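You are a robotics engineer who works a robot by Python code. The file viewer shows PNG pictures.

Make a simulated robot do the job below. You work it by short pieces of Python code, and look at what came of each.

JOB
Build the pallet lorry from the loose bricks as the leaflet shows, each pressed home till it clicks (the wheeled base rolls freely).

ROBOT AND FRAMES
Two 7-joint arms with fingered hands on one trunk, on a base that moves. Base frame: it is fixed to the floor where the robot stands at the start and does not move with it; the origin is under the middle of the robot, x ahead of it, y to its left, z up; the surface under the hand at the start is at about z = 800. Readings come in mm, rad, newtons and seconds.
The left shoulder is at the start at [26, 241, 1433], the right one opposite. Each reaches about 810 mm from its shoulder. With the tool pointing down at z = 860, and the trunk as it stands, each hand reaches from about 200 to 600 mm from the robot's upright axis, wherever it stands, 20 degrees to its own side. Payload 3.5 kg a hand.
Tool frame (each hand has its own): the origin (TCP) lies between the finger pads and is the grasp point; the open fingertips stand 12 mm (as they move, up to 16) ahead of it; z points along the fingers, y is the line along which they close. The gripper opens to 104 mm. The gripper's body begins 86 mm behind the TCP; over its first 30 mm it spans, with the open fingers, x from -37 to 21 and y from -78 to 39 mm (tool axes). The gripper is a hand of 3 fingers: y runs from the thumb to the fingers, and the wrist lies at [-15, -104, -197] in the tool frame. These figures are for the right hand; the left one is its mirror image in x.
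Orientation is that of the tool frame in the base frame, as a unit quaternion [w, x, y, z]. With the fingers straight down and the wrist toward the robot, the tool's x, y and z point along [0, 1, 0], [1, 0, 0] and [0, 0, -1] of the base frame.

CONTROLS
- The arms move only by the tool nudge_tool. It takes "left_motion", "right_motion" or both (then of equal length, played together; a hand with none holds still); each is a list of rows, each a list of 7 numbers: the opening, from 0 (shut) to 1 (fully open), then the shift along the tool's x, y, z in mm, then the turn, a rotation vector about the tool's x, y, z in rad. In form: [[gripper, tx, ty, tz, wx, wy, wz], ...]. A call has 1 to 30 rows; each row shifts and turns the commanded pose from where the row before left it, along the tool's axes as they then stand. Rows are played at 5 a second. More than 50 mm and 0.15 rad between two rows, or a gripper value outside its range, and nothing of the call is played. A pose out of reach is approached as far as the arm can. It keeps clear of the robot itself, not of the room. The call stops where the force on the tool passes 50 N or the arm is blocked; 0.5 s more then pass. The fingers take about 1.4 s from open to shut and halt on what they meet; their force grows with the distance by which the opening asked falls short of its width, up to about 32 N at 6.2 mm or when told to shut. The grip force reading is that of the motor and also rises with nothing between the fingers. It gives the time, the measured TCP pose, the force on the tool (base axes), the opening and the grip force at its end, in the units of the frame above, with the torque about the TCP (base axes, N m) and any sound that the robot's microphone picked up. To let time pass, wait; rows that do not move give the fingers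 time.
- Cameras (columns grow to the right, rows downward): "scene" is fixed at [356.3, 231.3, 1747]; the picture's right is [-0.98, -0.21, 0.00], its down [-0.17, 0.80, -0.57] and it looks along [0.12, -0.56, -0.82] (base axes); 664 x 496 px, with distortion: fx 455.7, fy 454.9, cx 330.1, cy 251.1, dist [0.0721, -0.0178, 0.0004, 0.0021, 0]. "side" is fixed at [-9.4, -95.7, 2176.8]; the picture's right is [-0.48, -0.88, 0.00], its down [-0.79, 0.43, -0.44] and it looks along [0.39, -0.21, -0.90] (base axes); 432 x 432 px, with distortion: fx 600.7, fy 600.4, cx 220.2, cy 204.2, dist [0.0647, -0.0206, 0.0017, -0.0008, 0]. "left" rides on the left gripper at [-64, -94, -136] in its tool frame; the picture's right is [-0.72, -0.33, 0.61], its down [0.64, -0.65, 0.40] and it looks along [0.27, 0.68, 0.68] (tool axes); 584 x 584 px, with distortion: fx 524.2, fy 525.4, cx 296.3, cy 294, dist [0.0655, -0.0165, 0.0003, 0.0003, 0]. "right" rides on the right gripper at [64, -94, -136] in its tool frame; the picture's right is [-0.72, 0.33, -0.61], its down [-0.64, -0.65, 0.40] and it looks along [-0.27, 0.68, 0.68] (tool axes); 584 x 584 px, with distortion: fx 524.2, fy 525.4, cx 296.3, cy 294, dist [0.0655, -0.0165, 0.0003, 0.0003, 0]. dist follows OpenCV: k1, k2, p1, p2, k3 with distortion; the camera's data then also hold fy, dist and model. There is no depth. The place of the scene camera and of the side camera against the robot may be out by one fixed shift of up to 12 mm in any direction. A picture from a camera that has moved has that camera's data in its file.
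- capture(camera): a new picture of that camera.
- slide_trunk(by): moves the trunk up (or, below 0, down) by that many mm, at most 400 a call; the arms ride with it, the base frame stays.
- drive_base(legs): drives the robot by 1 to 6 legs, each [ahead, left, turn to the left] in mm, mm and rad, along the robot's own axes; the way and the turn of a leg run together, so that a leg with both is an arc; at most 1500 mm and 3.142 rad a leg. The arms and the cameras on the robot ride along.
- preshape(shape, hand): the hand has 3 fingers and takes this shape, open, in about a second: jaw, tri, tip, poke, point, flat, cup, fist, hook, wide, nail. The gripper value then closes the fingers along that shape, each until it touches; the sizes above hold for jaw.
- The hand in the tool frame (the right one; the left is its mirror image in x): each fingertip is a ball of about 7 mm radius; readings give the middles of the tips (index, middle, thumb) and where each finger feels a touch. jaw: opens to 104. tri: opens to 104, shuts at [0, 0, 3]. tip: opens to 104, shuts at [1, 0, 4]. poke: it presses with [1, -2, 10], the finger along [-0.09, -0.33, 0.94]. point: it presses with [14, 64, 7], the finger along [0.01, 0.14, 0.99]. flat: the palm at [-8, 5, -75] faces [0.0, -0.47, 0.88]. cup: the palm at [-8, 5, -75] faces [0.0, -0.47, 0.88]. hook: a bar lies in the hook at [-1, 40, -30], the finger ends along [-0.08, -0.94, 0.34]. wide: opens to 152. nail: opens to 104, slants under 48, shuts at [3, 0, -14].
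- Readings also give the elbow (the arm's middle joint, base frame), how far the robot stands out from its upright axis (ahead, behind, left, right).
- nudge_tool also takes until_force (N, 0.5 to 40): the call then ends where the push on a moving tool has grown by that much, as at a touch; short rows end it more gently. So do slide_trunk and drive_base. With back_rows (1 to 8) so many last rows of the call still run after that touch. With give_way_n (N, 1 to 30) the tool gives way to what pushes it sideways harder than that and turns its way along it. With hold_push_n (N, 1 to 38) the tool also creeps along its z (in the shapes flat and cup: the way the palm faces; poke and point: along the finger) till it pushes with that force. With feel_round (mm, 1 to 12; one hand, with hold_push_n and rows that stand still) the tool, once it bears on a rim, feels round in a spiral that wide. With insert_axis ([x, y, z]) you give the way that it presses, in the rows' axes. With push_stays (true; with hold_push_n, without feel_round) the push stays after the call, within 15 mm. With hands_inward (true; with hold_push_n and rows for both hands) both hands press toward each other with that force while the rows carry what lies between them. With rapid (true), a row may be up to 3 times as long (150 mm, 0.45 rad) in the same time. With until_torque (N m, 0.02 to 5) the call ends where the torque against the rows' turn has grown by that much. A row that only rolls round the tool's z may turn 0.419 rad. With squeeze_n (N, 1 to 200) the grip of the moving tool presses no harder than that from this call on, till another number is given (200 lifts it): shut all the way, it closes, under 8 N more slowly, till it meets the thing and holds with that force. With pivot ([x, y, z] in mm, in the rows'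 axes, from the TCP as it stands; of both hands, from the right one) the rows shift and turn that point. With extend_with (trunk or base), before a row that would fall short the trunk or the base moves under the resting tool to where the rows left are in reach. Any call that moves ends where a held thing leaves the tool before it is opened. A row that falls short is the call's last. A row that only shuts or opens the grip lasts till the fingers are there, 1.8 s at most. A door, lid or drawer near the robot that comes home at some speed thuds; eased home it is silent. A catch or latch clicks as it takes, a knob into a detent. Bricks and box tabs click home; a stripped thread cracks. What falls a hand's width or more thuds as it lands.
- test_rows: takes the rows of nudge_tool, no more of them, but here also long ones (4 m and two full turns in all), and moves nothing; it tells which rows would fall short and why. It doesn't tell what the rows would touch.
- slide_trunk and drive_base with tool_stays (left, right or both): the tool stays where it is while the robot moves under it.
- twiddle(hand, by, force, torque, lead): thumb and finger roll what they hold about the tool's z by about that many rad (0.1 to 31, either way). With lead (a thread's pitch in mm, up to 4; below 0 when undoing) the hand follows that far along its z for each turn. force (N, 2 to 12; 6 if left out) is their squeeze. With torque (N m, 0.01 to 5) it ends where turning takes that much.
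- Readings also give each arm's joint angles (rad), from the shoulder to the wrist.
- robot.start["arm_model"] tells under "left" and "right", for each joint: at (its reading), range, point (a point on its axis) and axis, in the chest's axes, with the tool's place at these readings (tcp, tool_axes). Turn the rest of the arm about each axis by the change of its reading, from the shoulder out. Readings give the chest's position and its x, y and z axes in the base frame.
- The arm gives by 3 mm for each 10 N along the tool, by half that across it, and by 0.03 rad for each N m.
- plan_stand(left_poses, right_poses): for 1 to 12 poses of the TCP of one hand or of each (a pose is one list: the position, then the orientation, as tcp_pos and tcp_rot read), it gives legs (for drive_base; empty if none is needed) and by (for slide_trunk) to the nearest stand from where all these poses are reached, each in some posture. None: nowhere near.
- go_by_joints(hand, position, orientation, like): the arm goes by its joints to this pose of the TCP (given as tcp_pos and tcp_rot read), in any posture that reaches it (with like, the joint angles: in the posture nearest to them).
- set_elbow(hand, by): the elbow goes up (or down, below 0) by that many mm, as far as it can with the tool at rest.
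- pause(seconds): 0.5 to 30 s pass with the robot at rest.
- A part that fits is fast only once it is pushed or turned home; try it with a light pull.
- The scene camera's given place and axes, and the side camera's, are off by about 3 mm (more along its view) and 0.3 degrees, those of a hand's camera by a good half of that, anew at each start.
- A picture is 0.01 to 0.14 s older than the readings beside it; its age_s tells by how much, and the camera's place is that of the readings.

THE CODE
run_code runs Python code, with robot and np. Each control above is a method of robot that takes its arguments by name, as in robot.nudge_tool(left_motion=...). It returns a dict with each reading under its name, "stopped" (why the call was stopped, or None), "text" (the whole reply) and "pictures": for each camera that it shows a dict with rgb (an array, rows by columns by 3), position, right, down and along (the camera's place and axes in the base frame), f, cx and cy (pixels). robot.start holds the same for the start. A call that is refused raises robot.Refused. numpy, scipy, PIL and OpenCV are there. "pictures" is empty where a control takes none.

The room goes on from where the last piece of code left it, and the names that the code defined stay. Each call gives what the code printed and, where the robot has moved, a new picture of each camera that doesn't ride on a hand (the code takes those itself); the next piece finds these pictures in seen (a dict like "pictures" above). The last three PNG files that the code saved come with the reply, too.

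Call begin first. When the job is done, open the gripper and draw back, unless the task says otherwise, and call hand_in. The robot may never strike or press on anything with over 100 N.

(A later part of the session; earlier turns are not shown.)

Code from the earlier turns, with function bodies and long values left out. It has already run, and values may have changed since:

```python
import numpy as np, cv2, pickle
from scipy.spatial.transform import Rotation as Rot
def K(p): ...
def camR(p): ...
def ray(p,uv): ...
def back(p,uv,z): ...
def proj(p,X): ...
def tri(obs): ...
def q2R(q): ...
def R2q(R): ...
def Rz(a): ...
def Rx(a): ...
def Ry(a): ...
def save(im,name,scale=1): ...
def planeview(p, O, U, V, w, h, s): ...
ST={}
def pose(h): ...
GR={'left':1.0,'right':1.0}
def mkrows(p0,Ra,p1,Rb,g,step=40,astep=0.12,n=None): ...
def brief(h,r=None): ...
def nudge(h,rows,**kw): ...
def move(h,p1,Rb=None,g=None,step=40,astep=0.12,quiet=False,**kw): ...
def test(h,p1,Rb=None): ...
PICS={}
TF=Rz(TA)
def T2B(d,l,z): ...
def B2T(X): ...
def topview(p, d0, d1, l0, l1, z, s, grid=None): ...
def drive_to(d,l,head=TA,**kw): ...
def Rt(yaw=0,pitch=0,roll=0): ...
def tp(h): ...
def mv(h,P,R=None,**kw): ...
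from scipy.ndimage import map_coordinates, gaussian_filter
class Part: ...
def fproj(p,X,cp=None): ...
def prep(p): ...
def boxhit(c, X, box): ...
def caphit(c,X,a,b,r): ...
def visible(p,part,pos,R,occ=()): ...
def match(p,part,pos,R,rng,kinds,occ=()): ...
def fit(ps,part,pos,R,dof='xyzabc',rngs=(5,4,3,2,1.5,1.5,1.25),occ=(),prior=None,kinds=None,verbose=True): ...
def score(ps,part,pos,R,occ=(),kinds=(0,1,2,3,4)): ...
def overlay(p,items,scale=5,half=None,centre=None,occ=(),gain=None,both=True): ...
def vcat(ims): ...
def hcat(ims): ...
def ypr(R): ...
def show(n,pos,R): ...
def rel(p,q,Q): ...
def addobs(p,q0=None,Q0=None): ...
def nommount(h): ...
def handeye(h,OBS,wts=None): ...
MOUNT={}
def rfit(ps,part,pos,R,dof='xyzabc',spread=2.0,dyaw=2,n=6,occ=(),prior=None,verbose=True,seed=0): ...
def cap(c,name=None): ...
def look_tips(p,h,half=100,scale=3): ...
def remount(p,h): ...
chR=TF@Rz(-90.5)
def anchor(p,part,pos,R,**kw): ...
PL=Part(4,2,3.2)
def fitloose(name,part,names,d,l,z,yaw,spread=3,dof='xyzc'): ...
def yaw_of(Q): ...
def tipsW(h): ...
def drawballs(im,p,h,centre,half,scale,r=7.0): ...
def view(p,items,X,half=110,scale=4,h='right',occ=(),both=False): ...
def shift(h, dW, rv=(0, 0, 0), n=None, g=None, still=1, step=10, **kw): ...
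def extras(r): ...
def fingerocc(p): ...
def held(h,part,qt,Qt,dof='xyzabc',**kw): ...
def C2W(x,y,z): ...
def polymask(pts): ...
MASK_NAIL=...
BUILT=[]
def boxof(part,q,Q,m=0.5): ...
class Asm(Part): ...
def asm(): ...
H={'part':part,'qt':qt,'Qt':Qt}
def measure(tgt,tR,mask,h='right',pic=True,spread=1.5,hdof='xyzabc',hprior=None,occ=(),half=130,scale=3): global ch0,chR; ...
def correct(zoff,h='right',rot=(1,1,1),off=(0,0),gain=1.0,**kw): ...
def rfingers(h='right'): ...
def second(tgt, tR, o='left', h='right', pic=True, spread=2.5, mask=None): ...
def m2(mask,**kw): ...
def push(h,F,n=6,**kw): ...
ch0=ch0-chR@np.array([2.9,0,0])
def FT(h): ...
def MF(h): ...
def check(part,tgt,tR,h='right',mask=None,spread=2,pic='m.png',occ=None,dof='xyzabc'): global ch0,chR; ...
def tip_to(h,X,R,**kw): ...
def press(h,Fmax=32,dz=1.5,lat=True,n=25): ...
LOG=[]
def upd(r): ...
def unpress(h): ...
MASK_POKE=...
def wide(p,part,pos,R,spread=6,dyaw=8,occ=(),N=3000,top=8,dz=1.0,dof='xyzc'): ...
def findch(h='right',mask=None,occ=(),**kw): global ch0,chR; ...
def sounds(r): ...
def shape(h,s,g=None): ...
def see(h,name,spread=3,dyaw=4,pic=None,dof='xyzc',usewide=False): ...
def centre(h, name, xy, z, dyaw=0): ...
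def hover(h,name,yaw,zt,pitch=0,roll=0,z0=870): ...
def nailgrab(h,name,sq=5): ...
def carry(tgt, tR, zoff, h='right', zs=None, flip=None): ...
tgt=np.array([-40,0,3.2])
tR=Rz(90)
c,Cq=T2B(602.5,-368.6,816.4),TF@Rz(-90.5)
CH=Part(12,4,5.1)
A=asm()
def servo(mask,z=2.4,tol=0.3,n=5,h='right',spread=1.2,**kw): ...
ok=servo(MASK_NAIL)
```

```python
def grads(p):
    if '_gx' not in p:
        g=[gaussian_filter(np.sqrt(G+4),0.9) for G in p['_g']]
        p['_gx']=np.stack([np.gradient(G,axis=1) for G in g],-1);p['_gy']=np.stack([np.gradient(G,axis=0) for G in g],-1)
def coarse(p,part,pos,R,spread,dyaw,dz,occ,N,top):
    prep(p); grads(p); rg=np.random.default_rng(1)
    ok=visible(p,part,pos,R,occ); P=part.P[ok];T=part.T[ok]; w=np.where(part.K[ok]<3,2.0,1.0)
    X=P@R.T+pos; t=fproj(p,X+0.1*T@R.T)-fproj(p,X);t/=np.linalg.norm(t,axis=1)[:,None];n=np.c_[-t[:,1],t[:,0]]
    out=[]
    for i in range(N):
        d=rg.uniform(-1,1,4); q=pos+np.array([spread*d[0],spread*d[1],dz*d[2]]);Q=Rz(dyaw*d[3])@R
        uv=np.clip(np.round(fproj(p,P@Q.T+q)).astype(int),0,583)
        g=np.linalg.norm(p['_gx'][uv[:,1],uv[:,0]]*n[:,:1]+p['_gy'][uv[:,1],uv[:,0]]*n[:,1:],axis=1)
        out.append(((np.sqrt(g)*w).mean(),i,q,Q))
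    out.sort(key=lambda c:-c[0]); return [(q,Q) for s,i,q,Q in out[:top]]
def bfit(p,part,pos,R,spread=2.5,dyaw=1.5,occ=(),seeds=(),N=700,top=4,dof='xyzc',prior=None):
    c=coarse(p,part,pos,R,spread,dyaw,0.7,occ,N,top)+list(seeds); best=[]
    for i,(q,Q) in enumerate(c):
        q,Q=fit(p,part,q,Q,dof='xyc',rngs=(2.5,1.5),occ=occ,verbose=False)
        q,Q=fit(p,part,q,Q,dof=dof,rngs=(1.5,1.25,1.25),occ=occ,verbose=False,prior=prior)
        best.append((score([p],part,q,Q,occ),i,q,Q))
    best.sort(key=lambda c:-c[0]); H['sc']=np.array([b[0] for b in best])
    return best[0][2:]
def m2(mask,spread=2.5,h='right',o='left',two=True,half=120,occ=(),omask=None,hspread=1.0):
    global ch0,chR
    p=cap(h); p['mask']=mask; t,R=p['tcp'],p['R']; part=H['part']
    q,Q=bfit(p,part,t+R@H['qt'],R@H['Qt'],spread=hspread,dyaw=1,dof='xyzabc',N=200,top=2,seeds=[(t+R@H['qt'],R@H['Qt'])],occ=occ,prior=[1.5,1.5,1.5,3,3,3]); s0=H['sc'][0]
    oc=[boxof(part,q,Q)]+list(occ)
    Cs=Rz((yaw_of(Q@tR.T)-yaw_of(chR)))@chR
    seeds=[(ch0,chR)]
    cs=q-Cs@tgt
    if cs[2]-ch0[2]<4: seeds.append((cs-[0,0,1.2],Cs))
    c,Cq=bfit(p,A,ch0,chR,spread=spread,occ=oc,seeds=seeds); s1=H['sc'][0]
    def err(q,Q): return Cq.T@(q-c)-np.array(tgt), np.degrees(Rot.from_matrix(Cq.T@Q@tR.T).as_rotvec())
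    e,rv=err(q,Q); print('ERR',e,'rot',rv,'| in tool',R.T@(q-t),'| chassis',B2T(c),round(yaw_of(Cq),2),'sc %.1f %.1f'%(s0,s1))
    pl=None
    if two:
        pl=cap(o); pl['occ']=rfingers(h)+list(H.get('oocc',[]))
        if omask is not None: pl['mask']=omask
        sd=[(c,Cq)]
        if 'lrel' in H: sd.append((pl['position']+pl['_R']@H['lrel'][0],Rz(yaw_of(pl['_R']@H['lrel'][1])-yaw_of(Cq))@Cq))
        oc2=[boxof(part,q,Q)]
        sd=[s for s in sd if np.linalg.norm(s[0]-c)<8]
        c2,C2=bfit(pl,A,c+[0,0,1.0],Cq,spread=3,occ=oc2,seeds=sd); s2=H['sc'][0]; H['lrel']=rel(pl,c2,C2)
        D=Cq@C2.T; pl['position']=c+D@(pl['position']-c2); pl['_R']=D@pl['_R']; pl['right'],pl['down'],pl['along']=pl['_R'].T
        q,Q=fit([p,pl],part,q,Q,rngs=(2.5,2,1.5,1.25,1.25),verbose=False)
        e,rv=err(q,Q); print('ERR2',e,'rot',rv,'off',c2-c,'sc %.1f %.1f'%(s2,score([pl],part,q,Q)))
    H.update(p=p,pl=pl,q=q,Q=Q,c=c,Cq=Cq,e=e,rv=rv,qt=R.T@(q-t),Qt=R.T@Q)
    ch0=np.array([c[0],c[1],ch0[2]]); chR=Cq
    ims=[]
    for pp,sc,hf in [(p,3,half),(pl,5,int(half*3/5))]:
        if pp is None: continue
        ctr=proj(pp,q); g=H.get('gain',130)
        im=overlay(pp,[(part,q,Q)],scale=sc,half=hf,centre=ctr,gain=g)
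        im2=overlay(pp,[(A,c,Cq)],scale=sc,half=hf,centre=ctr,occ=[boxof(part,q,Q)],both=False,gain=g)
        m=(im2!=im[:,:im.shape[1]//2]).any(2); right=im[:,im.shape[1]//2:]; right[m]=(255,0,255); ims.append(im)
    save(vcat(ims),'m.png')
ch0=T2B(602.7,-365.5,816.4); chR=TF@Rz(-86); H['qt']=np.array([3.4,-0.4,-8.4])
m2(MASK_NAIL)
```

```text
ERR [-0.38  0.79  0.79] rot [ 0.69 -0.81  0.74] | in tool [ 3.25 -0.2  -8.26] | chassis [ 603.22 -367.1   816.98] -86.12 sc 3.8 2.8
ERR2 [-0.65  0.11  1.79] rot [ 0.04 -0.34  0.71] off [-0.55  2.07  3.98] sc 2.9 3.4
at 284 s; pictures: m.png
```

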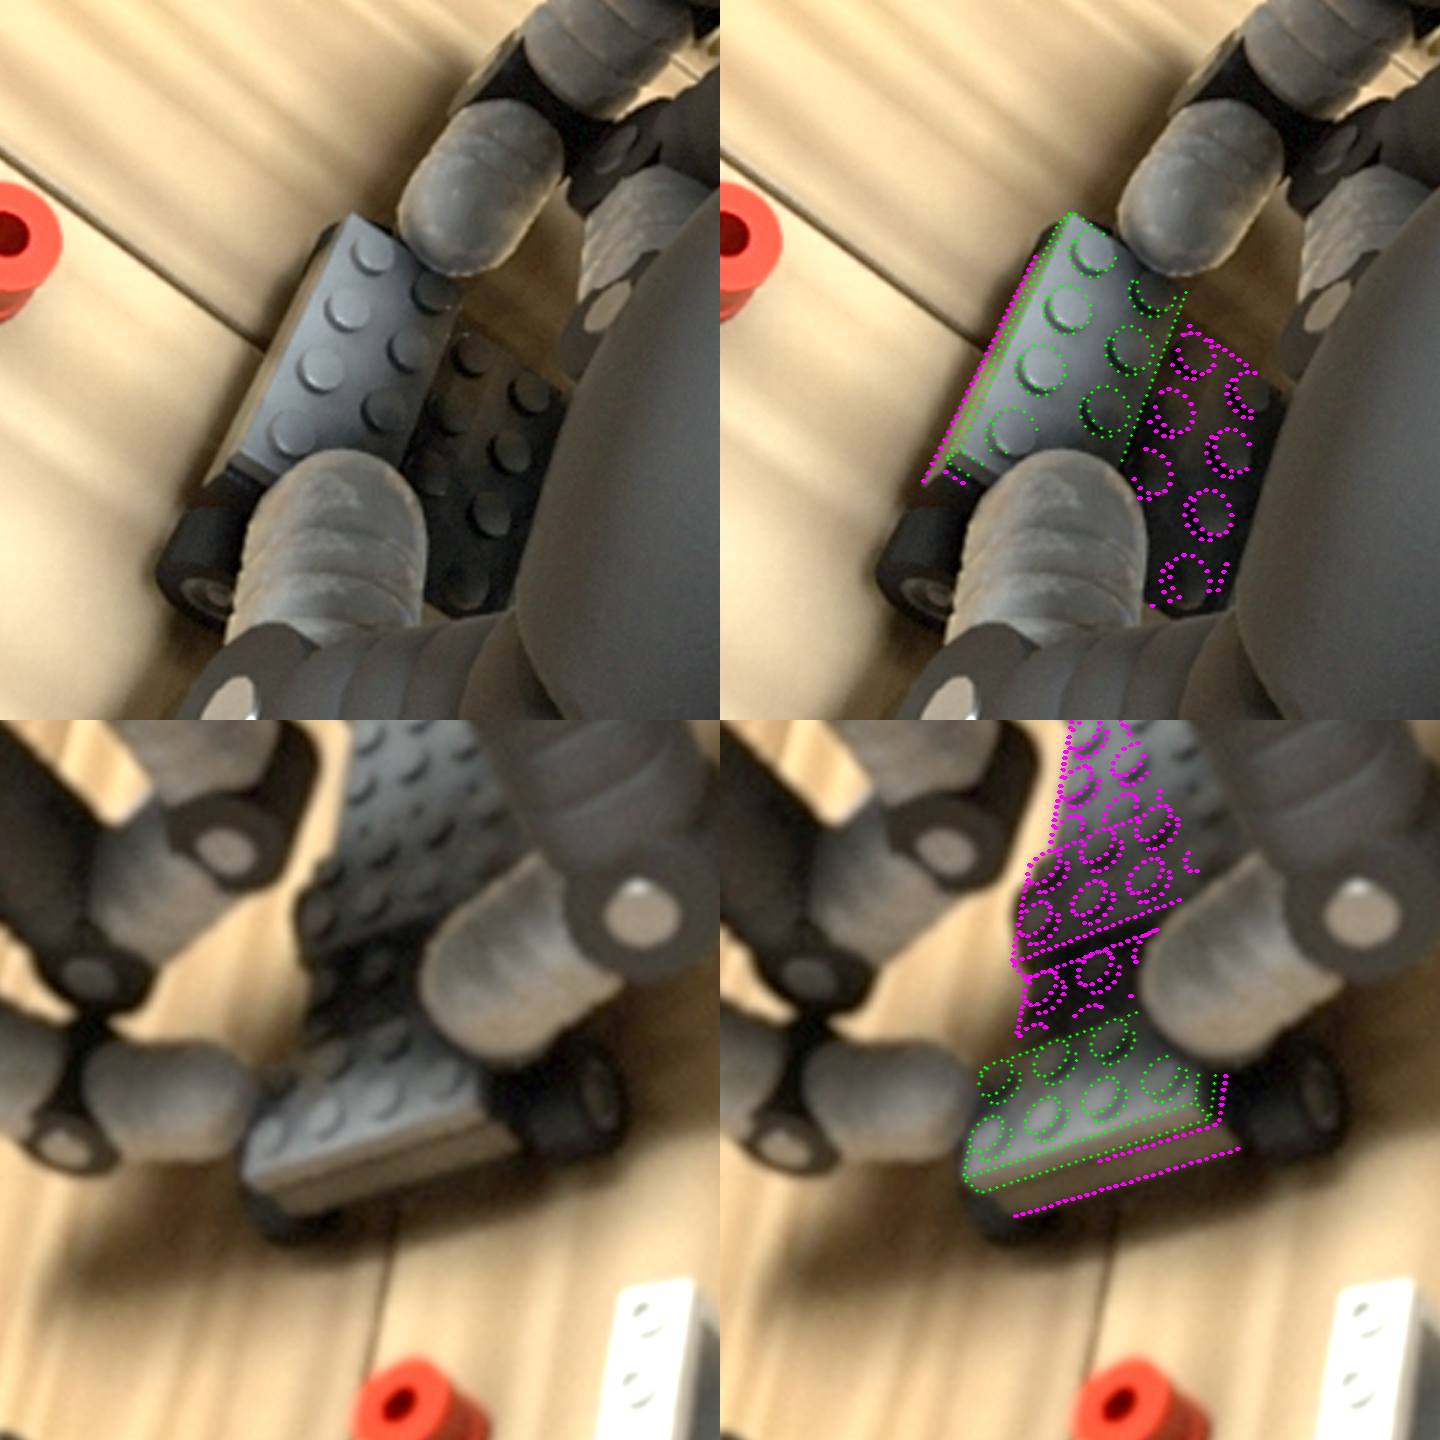

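```python
def seated(tol=0.3): return np.abs(H['e'][:2]).max()<tol and H['e'][2]<1.55 and abs(H['rv'][2])<0.6
def lift_off(mask,h='right',**kw):
    F=MF(h); shift(h,[0,0,max(F[2],0)/1.8+1.0],n=2,still=3); print('lift',MF(h)); m2(mask,h=h,**kw)
def set_down(mask,h='right',F=2.0,**kw):
    rot=tuple(1 if abs(v)>th else 0 for v,th in zip(H['rv'],(1,1,0.4)))
    correct(0.3,h=h,rot=rot,still=3,n=3); print('down',MF(h),sounds({'text':LOG[-1]}))
    for i in range(3):
        if MF(h)[2]>F-0.7: break
        r=shift(h,[0,0,-0.8],n=2,still=3); print('down',MF(h),sounds(r))
    m2(mask,h=h,**kw)
lift_off(MASK_NAIL)
servo(MASK_NAIL,z=2.6,tol=0.45,n=3,spread=2.5)
set_down(MASK_NAIL); print(seated())
```

```text
lift [-0.29 -0.01 -0.21]
ERR [-0.01  1.78  0.41] rot [-1.38 -1.93  0.03] | in tool [ 2.66  0.49 -7.34] | chassis [ 602.91 -367.13  817.85] -85.96 sc 3.8 2.8
ERR2 [-0.51  0.54  2.23] rot [-2.47 -1.24 -0.09] off [-0.51  1.91  3.34] sc 3.0 3.4
ERR [0.33 1.04 1.15] rot [ 0.65 -0.58 -0.04] | in tool [ 2.76  0.35 -7.54] | chassis [ 602.93 -367.18  817.56] -85.88 sc 4.2 2.8
ERR2 [0.09 0.32 2.12] rot [-0.   -0.69 -0.11] off [-0.34  1.77  3.47] sc 3.1 3.9
down [ 0.42 -0.21  0.42] []
down [0.28 0.14 2.43] []
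ERR [0.53 0.88 0.23] rot [0.44 1.23 0.5 ] | in tool [ 2.63  0.68 -7.59] | chassis [ 603.27 -367.67  816.42] -86.43 sc 4.1 3.0
ERR2 [ 0.22 -0.02  1.48] rot [-0.23  1.55  0.43] off [-0.43  3.15  5.12] sc 2.8 3.6
True
at 288 s; pictures: scene, side, m.png
```

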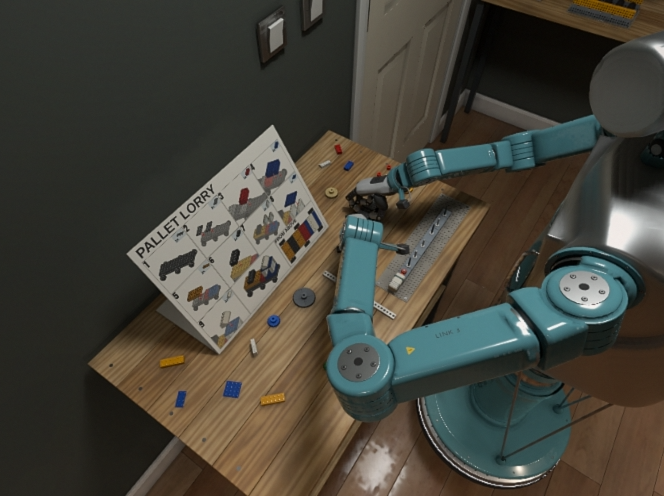

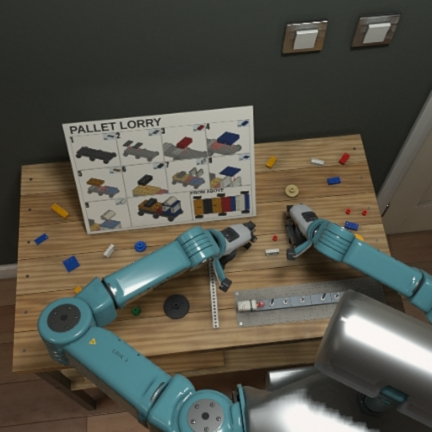

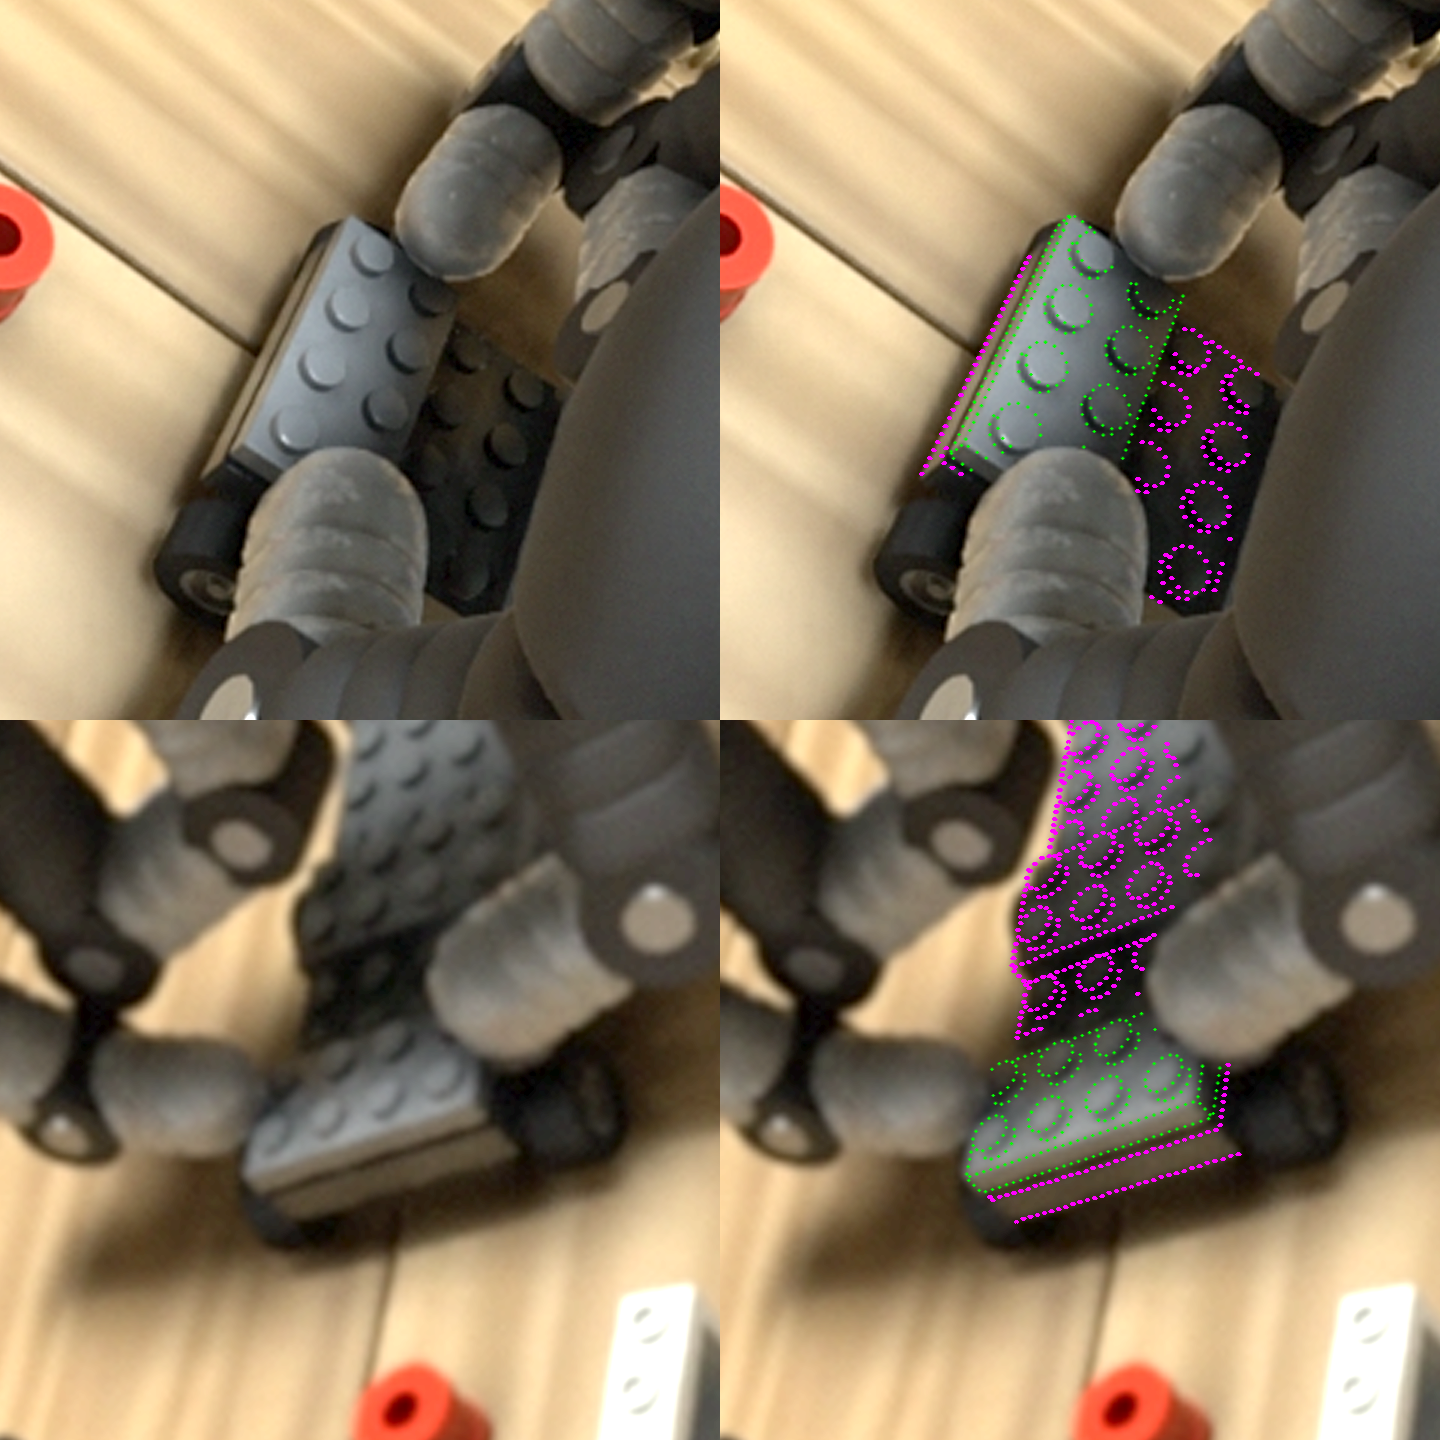

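```python
r=shift('right',[0,0,-1.2],n=2,still=3); print(MF('right'),sounds(r)); m2(MASK_NAIL)
def release(h,g,up=22):
    F=MF(h)
    if F[2]>1.5: shift(h,[0,0,(F[2]-1)/2.0],n=2,still=3); print('eased',MF(h))
    r=nudge(h,[[g,0,0,0,0,0,0]]*2); print(sounds(r),ST.get(h+'_touch'))
    r=shift(h,[0,0,up],step=6); print(sounds(r))
release('right',0.39)
def look(part,mask,dz=1.0,h='right',spread=3,**kw):
    # measure a part that is not held any more
    t,R=pose(h); H['part']=part
    p=cap(h); p['mask']=mask
    global ch0,chR
    c,Cq=bfit(p,Asm([('ch',CH,np.zeros(3),np.eye(3))]+BUILT+[('new',part,tgt+[0,0,dz],tR)]),ch0,chR,spread=spread,dyaw=spread,N=1500,top=5,seeds=[(ch0,chR)])
    ch0=np.array([c[0],c[1],ch0[2]]); chR=Cq
    H['qt']=R.T@(c+Cq@(tgt+[0,0,dz])-t); H['Qt']=R.T@Cq@tR
    m2(mask,h=h,spread=1,**kw)
shift('right',TF@np.array([0,-20,5]))
look(PL,MASK_NAIL)
```

```text
[0.   0.1  3.52] []
ERR [ 0.71  1.28 -0.15] rot [1.03 2.48 0.28] | in tool [ 2.6   0.86 -7.97] | chassis [ 602.98 -367.8   817.38] -86.15 sc 4.1 3.1
ERR2 [0.32 0.17 1.39] rot [0.36 2.92 0.2 ] off [-0.1   2.78  3.95] sc 3.0 3.8
eased [ 0.16 -0.14  2.5 ]
[] None
[]
ERR [ 0.44  1.33 -0.42] rot [ 1.01  1.71 -0.4 ] | in tool [17.54  1.03 22.09] | chassis [ 603.31 -366.94  816.18] -86.0 sc 5.1 3.4
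ERR2 [ 0.43  1.38 -0.48] rot [ 1.02  1.59 -0.33] off [-0.1   1.49  4.49] sc 3.0 3.5
at 294 s; pictures: scene, side, m.png
```

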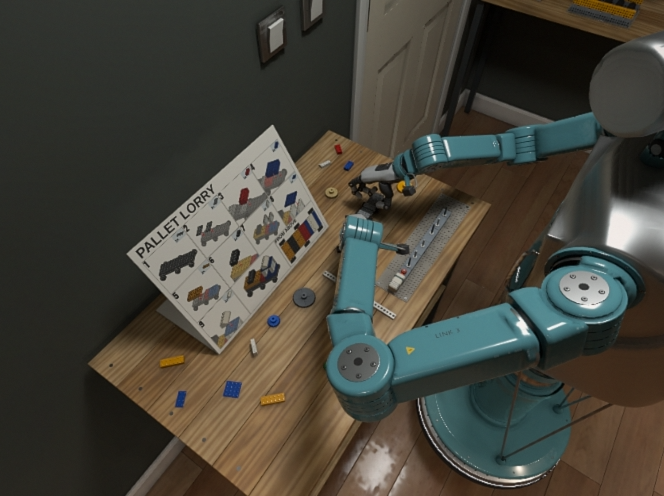

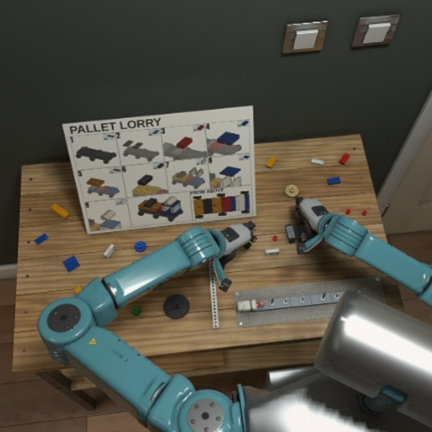

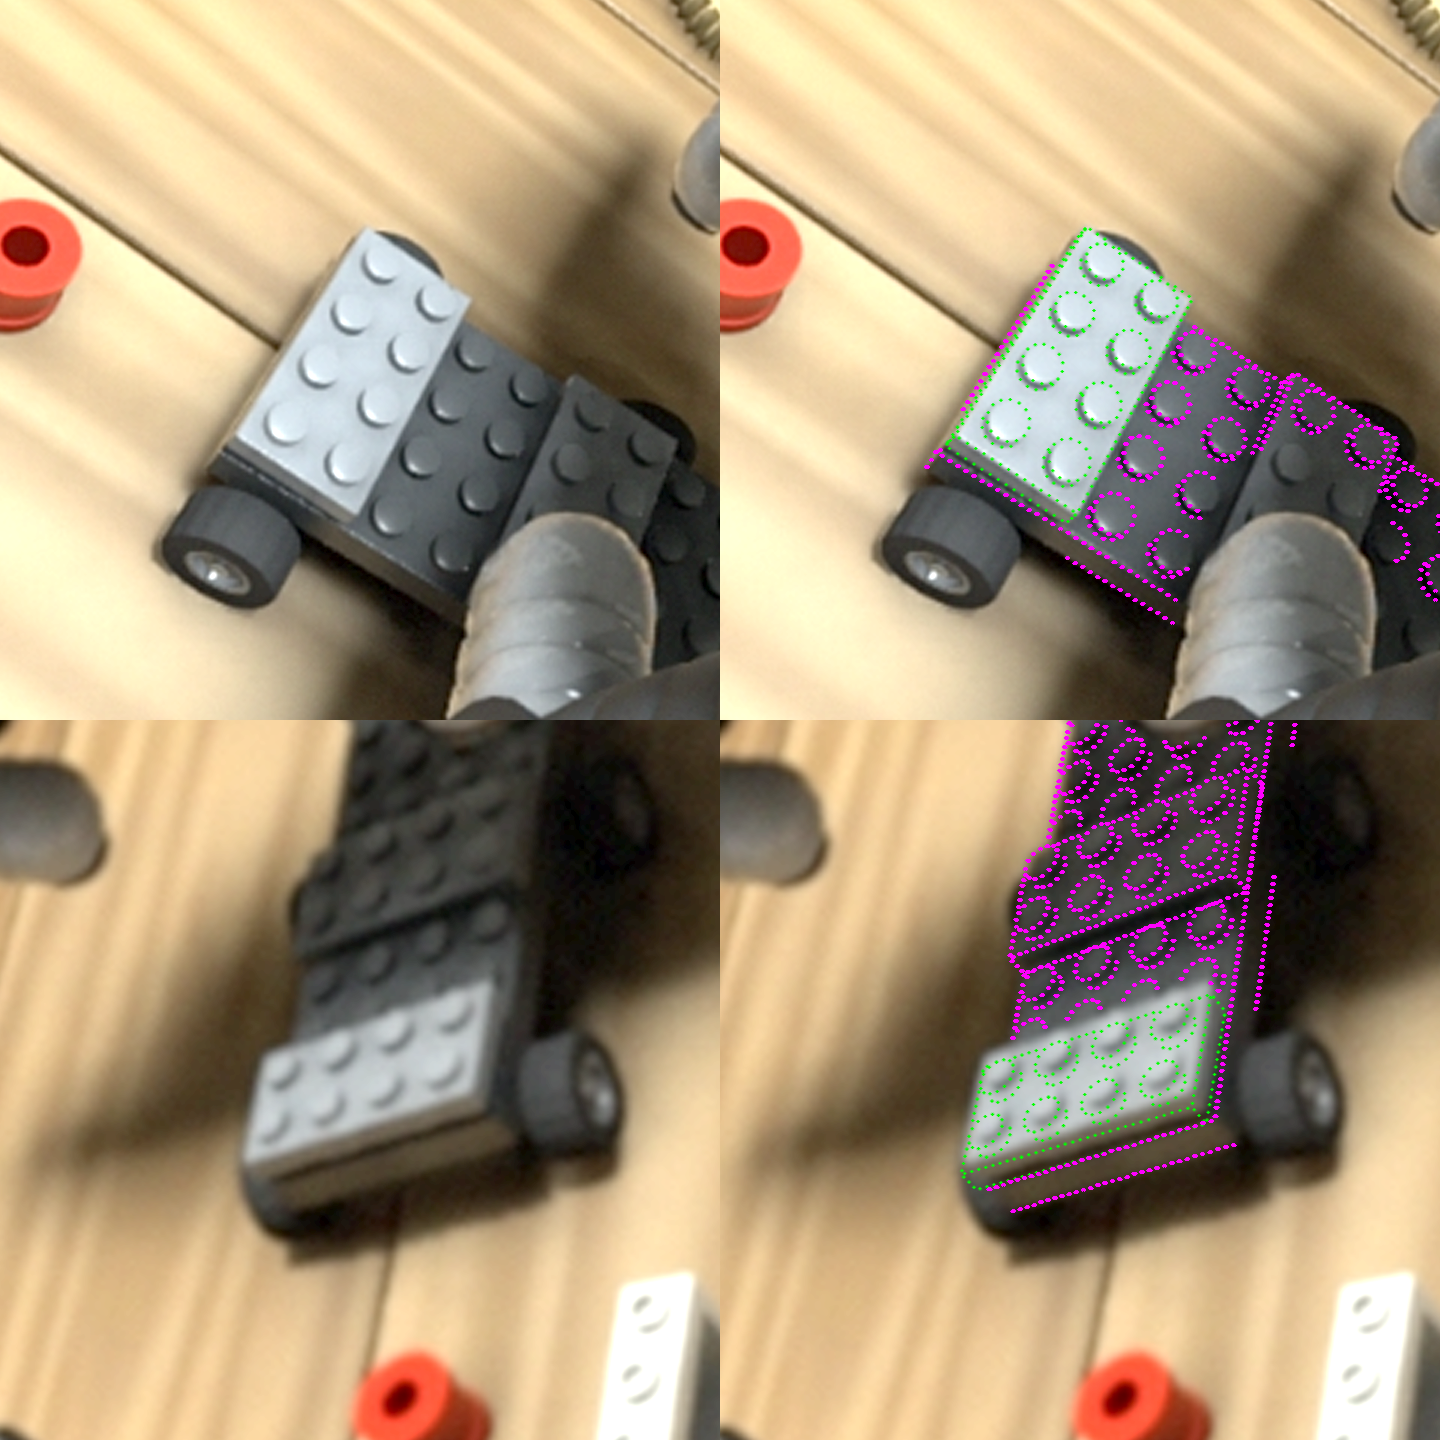

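```python
import inspect
def twofit(p,pl,part,q,Q):
    v=q-p['position']; v/=np.linalg.norm(v); best=[]
    ts=np.arange(-4,4.1,0.4); sc=[score([pl],part,q+v*t,Q) for t in ts]
    idx=[i for i in np.argsort(sc)[::-1] if (i==0 or sc[i]>=sc[i-1]) and (i==len(ts)-1 or sc[i]>=sc[i+1])][:3]
    for t in list(ts[idx])+[0]:
        q2,Q2=fit([p,pl],part,q+v*t,Q,rngs=(2,1.5,1.25,1.25),verbose=False); best.append((score([p,pl],part,q2,Q2),t,q2,Q2))
    best.sort(key=lambda c:-c[0]); return best[0][2:]
def m2(mask,spread=2.5,h='right',o='left',two=True,half=120,occ=(),omask=None,hspread=1.0):
    global ch0,chR
    p=cap(h); p['mask']=mask; t,R=p['tcp'],p['R']; part=H['part']
    q,Q=bfit(p,part,t+R@H['qt'],R@H['Qt'],spread=hspread,dyaw=1,dof='xyzabc',N=200,top=2,seeds=[(t+R@H['qt'],R@H['Qt'])],occ=occ,prior=[.4,.4,.4,2,2,2]); s0=H['sc'][0]
    oc=[boxof(part,q,Q)]+list(occ)
    Cs=Rz((yaw_of(Q@tR.T)-yaw_of(chR)))@chR
    seeds=[(ch0,chR)]
    cs=q-Cs@tgt
    if cs[2]-ch0[2]<4: seeds.append((cs-[0,0,1.2],Cs))
    c,Cq=bfit(p,A,ch0,chR,spread=spread,occ=oc,seeds=seeds); s1=H['sc'][0]
    def err(q,Q): return Cq.T@(q-c)-np.array(tgt), np.degrees(Rot.from_matrix(Cq.T@Q@tR.T).as_rotvec())
    e,rv=err(q,Q); print('ERR',e,'rot',rv,'| in tool',R.T@(q-t),'| chassis',B2T(c),round(yaw_of(Cq),2),'sc %.1f %.1f'%(s0,s1))
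    pl=None
    if two:
        pl=cap(o); pl['occ']=rfingers(h)+list(H.get('oocc',[]))
        if omask is not None: pl['mask']=omask
        sd=[(c,Cq)]
        if 'lrel' in H: sd.append((pl['position']+pl['_R']@H['lrel'][0],Rz(yaw_of(pl['_R']@H['lrel'][1])-yaw_of(Cq))@Cq))
        oc2=[boxof(part,q,Q)]
        sd=[s for s in sd if np.linalg.norm(s[0]-c)<8]
        c2,C2=bfit(pl,A,c+[0,0,1.5],Cq,spread=3,occ=oc2,seeds=sd); s2=H['sc'][0]; H['lrel']=rel(pl,c2,C2)
        D=Cq@C2.T; pl['position']=c+D@(pl['position']-c2); pl['_R']=D@pl['_R']; pl['right'],pl['down'],pl['along']=pl['_R'].T
        q,Q=twofit(p,pl,part,q,Q)
        e,rv=err(q,Q); print('ERR2',e,'rot',rv,'off',c2-c,'sc %.1f %.1f'%(s2,score([pl],part,q,Q)))
    H.update(p=p,pl=pl,q=q,Q=Q,c=c,Cq=Cq,e=e,rv=rv,qt=R.T@(q-t),Qt=R.T@Q)
    ch0=np.array([c[0],c[1],ch0[2]]); chR=Cq
    ims=[]
    for pp,sc,hf in [(p,3,half),(pl,5,int(half*3/5))]:
        if pp is None: continue
        ctr=proj(pp,q); g=H.get('gain',130)
        im=overlay(pp,[(part,q,Q)],scale=sc,half=hf,centre=ctr,gain=g)
        im2=overlay(pp,[(A,c,Cq)],scale=sc,half=hf,centre=ctr,occ=[boxof(part,q,Q)],both=False,gain=g)
        m=(im2!=im[:,:im.shape[1]//2]).any(2); right=im[:,im.shape[1]//2:]; right[m]=(255,0,255); ims.append(im)
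    save(vcat(ims),'m.png',0.8)
look(PL,MASK_NAIL)
# geometry of the two-finger hold and press
for h,yaw,x in [('left',-55,-38),('right',50,36)]:
    R=Rt(yaw,-19); P=C2W(x,0,12)
    print(h,test(h,P,R).split('\n')[0],'cam',B2T(P+R@MOUNT[h][0]),'wrist',B2T(P+R@np.array([15 if h=='left' else -15,-104,-197])),'knuckle',B2T(P+R@np.array([0,41,-70])))
```

```text
ERR [ 0.44  1.33 -0.41] rot [ 1.05  1.71 -0.4 ] | in tool [17.53  1.05 22.12] | chassis [ 603.35 -366.94  816.14] -85.97 sc 5.0 3.2
ERR2 [0.19 0.05 1.61] rot [-0.11  2.62 -0.35] off [-0.07  1.39  4.44] sc 3.1 4.8
left every row is in reach cam [ 475.22 -257.61  928.84] wrist [ 519.78 -187.34  980.81] knuckle [ 609.84 -342.12  907.93]
right every row is in reach cam [ 473.05 -462.99  925.33] wrist [ 512.93 -536.96  980.81] knuckle [ 616.15 -390.61  907.93]
at 294 s; pictures: scene, side, m.png
```

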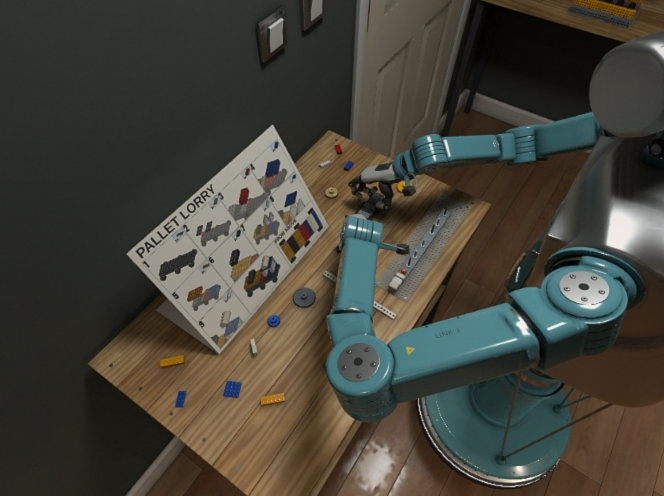

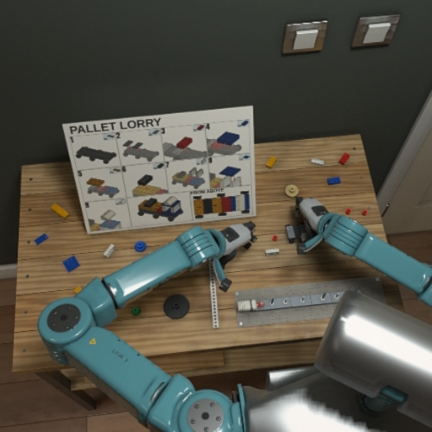

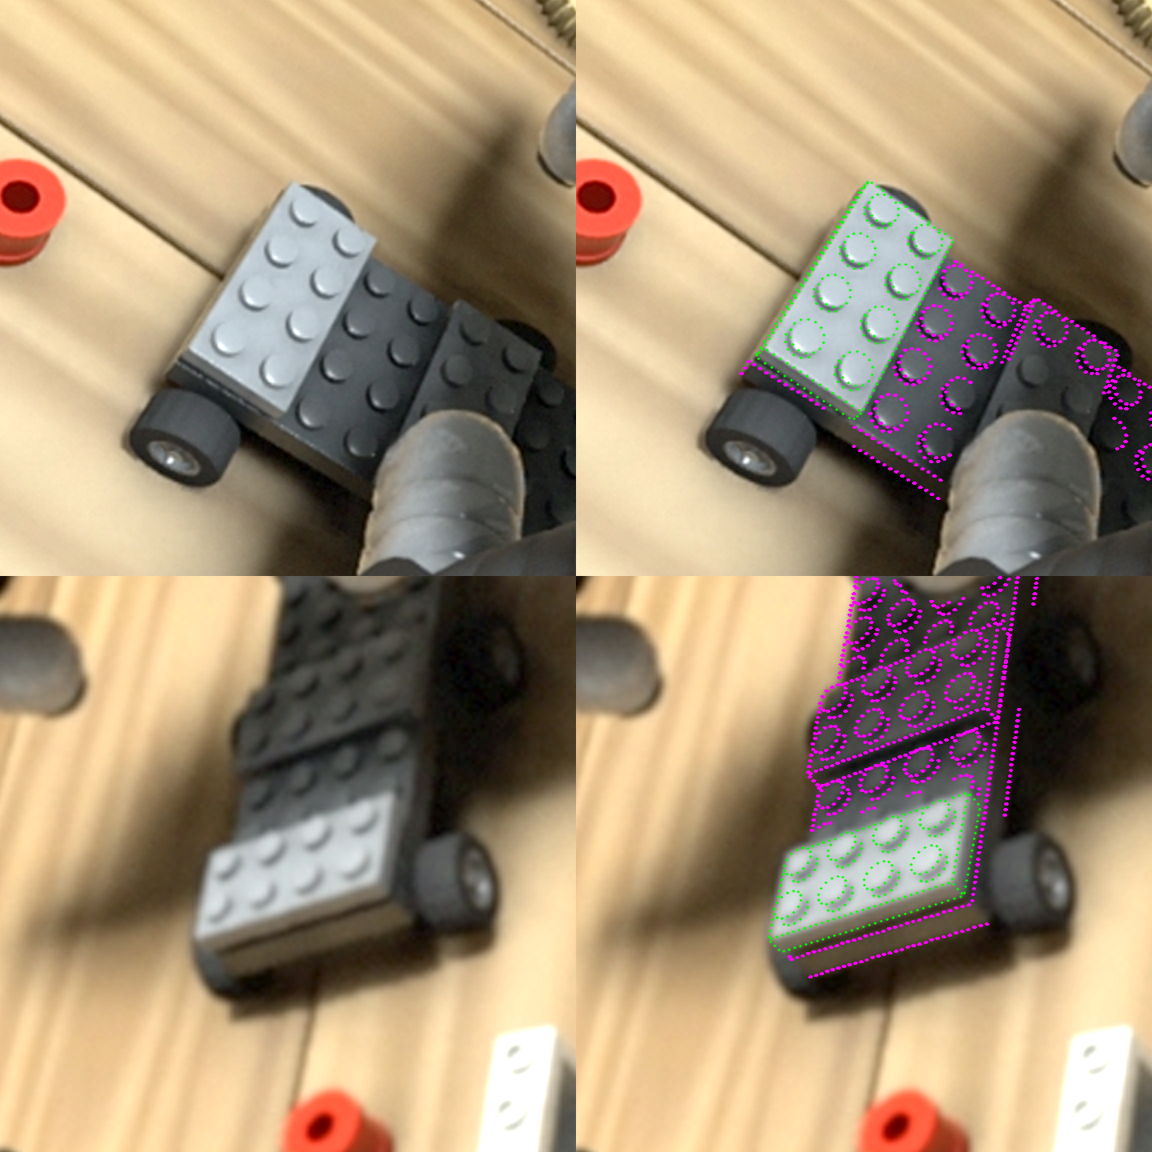

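```python
shift('right',[0,0,25],step=12)
shape('right','poke'); shape('left','poke')
RR=Rt(55,-33); RL=Rt(-55,-22)
POKE={'right':np.array([1.8,-0.1,3.0]),'left':np.array([-1.8,-0.1,3.0])}
def poke_to(h,Pc,R,**kw): return move(h,C2W(*Pc)-R@POKE[h],R,**kw)
poke_to('right',(32,0,45),RR); poke_to('right',(32,0,14),RR,step=10)
print(ST['right_fingertips'],ST['left_fingertips'])
def fullasm(dz=0,part=None): return Asm([('ch',CH,np.zeros(3),np.eye(3))]+BUILT+([('new',part,tgt+[0,0,dz],tR)] if part is not None else []))
MASK_POKE_L=MASK_POKE[:,::-1].copy(); MASK_POKE_L=np.roll(MASK_POKE_L,9,1); MASK_POKE_L[:,:10]=MASK_POKE_L[:,10:11]
def tipcheck(h,AA,pic='a.png',spread=3,occ=()):
    p=cap(h); p['mask']=MASK_POKE if h=='right' else MASK_POKE_L
    c,Cq=bfit(p,AA,ch0,chR,spread=spread,dyaw=2,N=1200,seeds=[(ch0,chR)],occ=occ)
    tc=Cq.T@(p['tcp']+p['R']@POKE[h]-c); print(h,'tip in chassis',tc,'reading',Cq.T@(tipsW(h)[0]-c),'sc',H['sc'],B2T(c),round(yaw_of(Cq),1))
    if pic: save(view(p,[(AA,c,Cq)],(c+p['tcp'])/2,150,3,h=h,both=True,occ=occ),pic,0.8)
    return tc,c,Cq
AA=fullasm(1.5,PL)
tc,c,Cq=tipcheck('right',AA)
```

```text
right t 300.4 pos [ 410.4 -599.7  865.4] F [0.2, -0.4, -0.3] T [0.02, 0.03, 0.02] w 0.0 gf 0.1 stop None
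   err [0.73 0.77 1.43] [-0.26 -0.15  0.02]
right t 301.5 pos [ 409.7 -602.5  833.6] F [0.3, -0.4, -0.3] T [0.02, -0.01, -0.01] w 0.0 gf 0.2 stop None
   err [ 0.03 -2.03  0.63] [ 0.23 -0.01  0.01]
[[3.3, 0.6, 3.5], [-8.0, -4.0, -46.4], [5.9, -2.7, -41.0]] [[-3.3, 0.1, 3.5], [9.0, -3.7, -47.1], [-6.6, -3.2, -40.5]]
right tip in chassis [32.9  -0.39 14.2 ] reading [31.29 -1.02 14.17] sc [4.68 4.68 4.67 4.67 4.61] [ 604.59 -367.87  816.84] -86.2
at 302 s; pictures: scene, side, a.png
```

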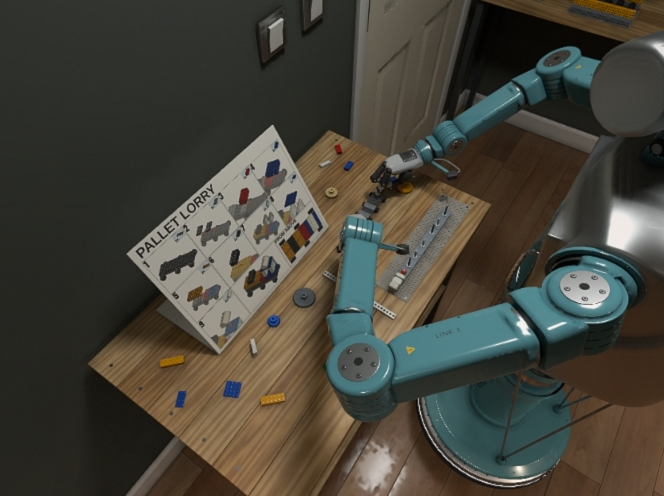

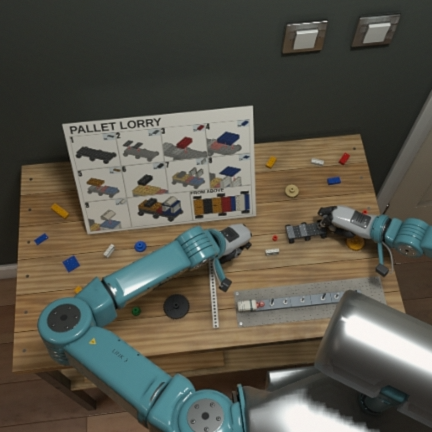

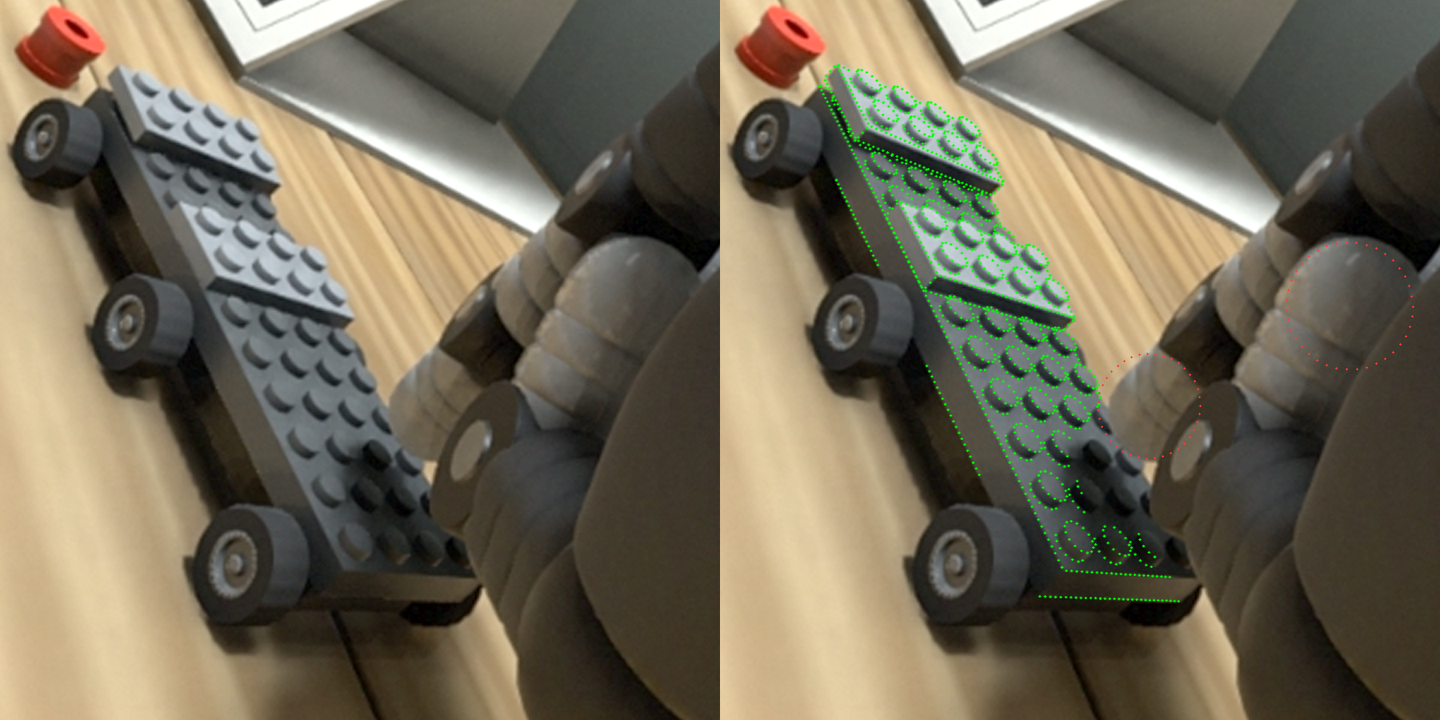

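```python
def press(h,Fmax=16,dz=1.3,n=25,lat=True,stop_on_sound=True,quiet=False):
    nudge(h,[[GR[h],0,0,0,0,0,0]]*3); heard=[]
    for i in range(n):
        F=MF(h)
        if F[2]>Fmax: break
        d=np.array([np.clip(f/10,-.5,.5) if abs(f)>1.0 and lat else 0 for f in F[:2]]+[-dz])
        r=shift(h,TF@d,n=2,still=3); F=MF(h); s=sounds(r); heard+=s
        if not quiet or s: print(' ',tp(h),F,ST[h+'_fingertips'][0],s,r['stopped'] or '')
        if (s and stop_on_sound) or r['stopped']: break
    return heard
def touch(h,d=10,F=1.5):
    r=shift(h,[0,0,-d],n=int(d/0.8),still=0,until_force=F); print('touch',h,tp(h),ST.get(h+'_touch'),sounds(r),'stopped' if r['stopped'] else 'NO TOUCH'); return r
touch('right'); press('right',4.5)
poke_to('left',(-40,0,50),RL); poke_to('left',(-40,0,19),RL,step=10); print(MF('right'),ST['right_ft_force'],sounds({'text':LOG[-1]}))
tc,c,Cq=tipcheck('left',AA,occ=rfingers('right')[:1])
save(hcat([cap('right')['rgb'],cap('left')['rgb']]),'b.png',1.3)
```

```text
touch right [ 604.46 -401.9   825.3 ] [[0.8, -1.1, 7.8], None, None] [] stopped
  [ 605.43 -401.62  825.  ] [0.53 0.19 2.22] [2.1, -0.5, 3.8] [] 
  [ 605.32 -401.88  824.6 ] [-0.78 -0.04  3.83] [2.1, -0.5, 3.8] [] 
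  [ 605.22 -401.92  824.3 ] [-0.34 -0.05  5.11] [1.6, 2.9, 4.5] [] 
left t 310.6 pos [ 433.3 -529.7  868.6] F [-0.1, 0.7, -0.6] T [0.01, -0.01, -0.01] w 0.0 gf 0.1 stop None
   err [-0.68 -1.4  -0.62] [ 0.07  0.08 -0.41]
left t 312.2 pos [ 435.1 -527.1  837.1] F [-0.3, -0.8, 0.6] T [0.0, 0.02, -0.01] w 0.0 gf 0.1 stop None
   err [ 1.12  1.2  -1.12] [-0.18  0.07  0.29]
[-2.   -0.39  5.3 ] [-2.0, 0.4, 5.3] []
left tip in chassis [-38.51  -0.03  17.01] reading [-37.41  -1.12  16.62] sc [4.19 4.19 4.19 4.19 2.61] [ 603.92 -363.92  817.28] -85.9
at 312 s; pictures: scene, side, a.png, b.png
```

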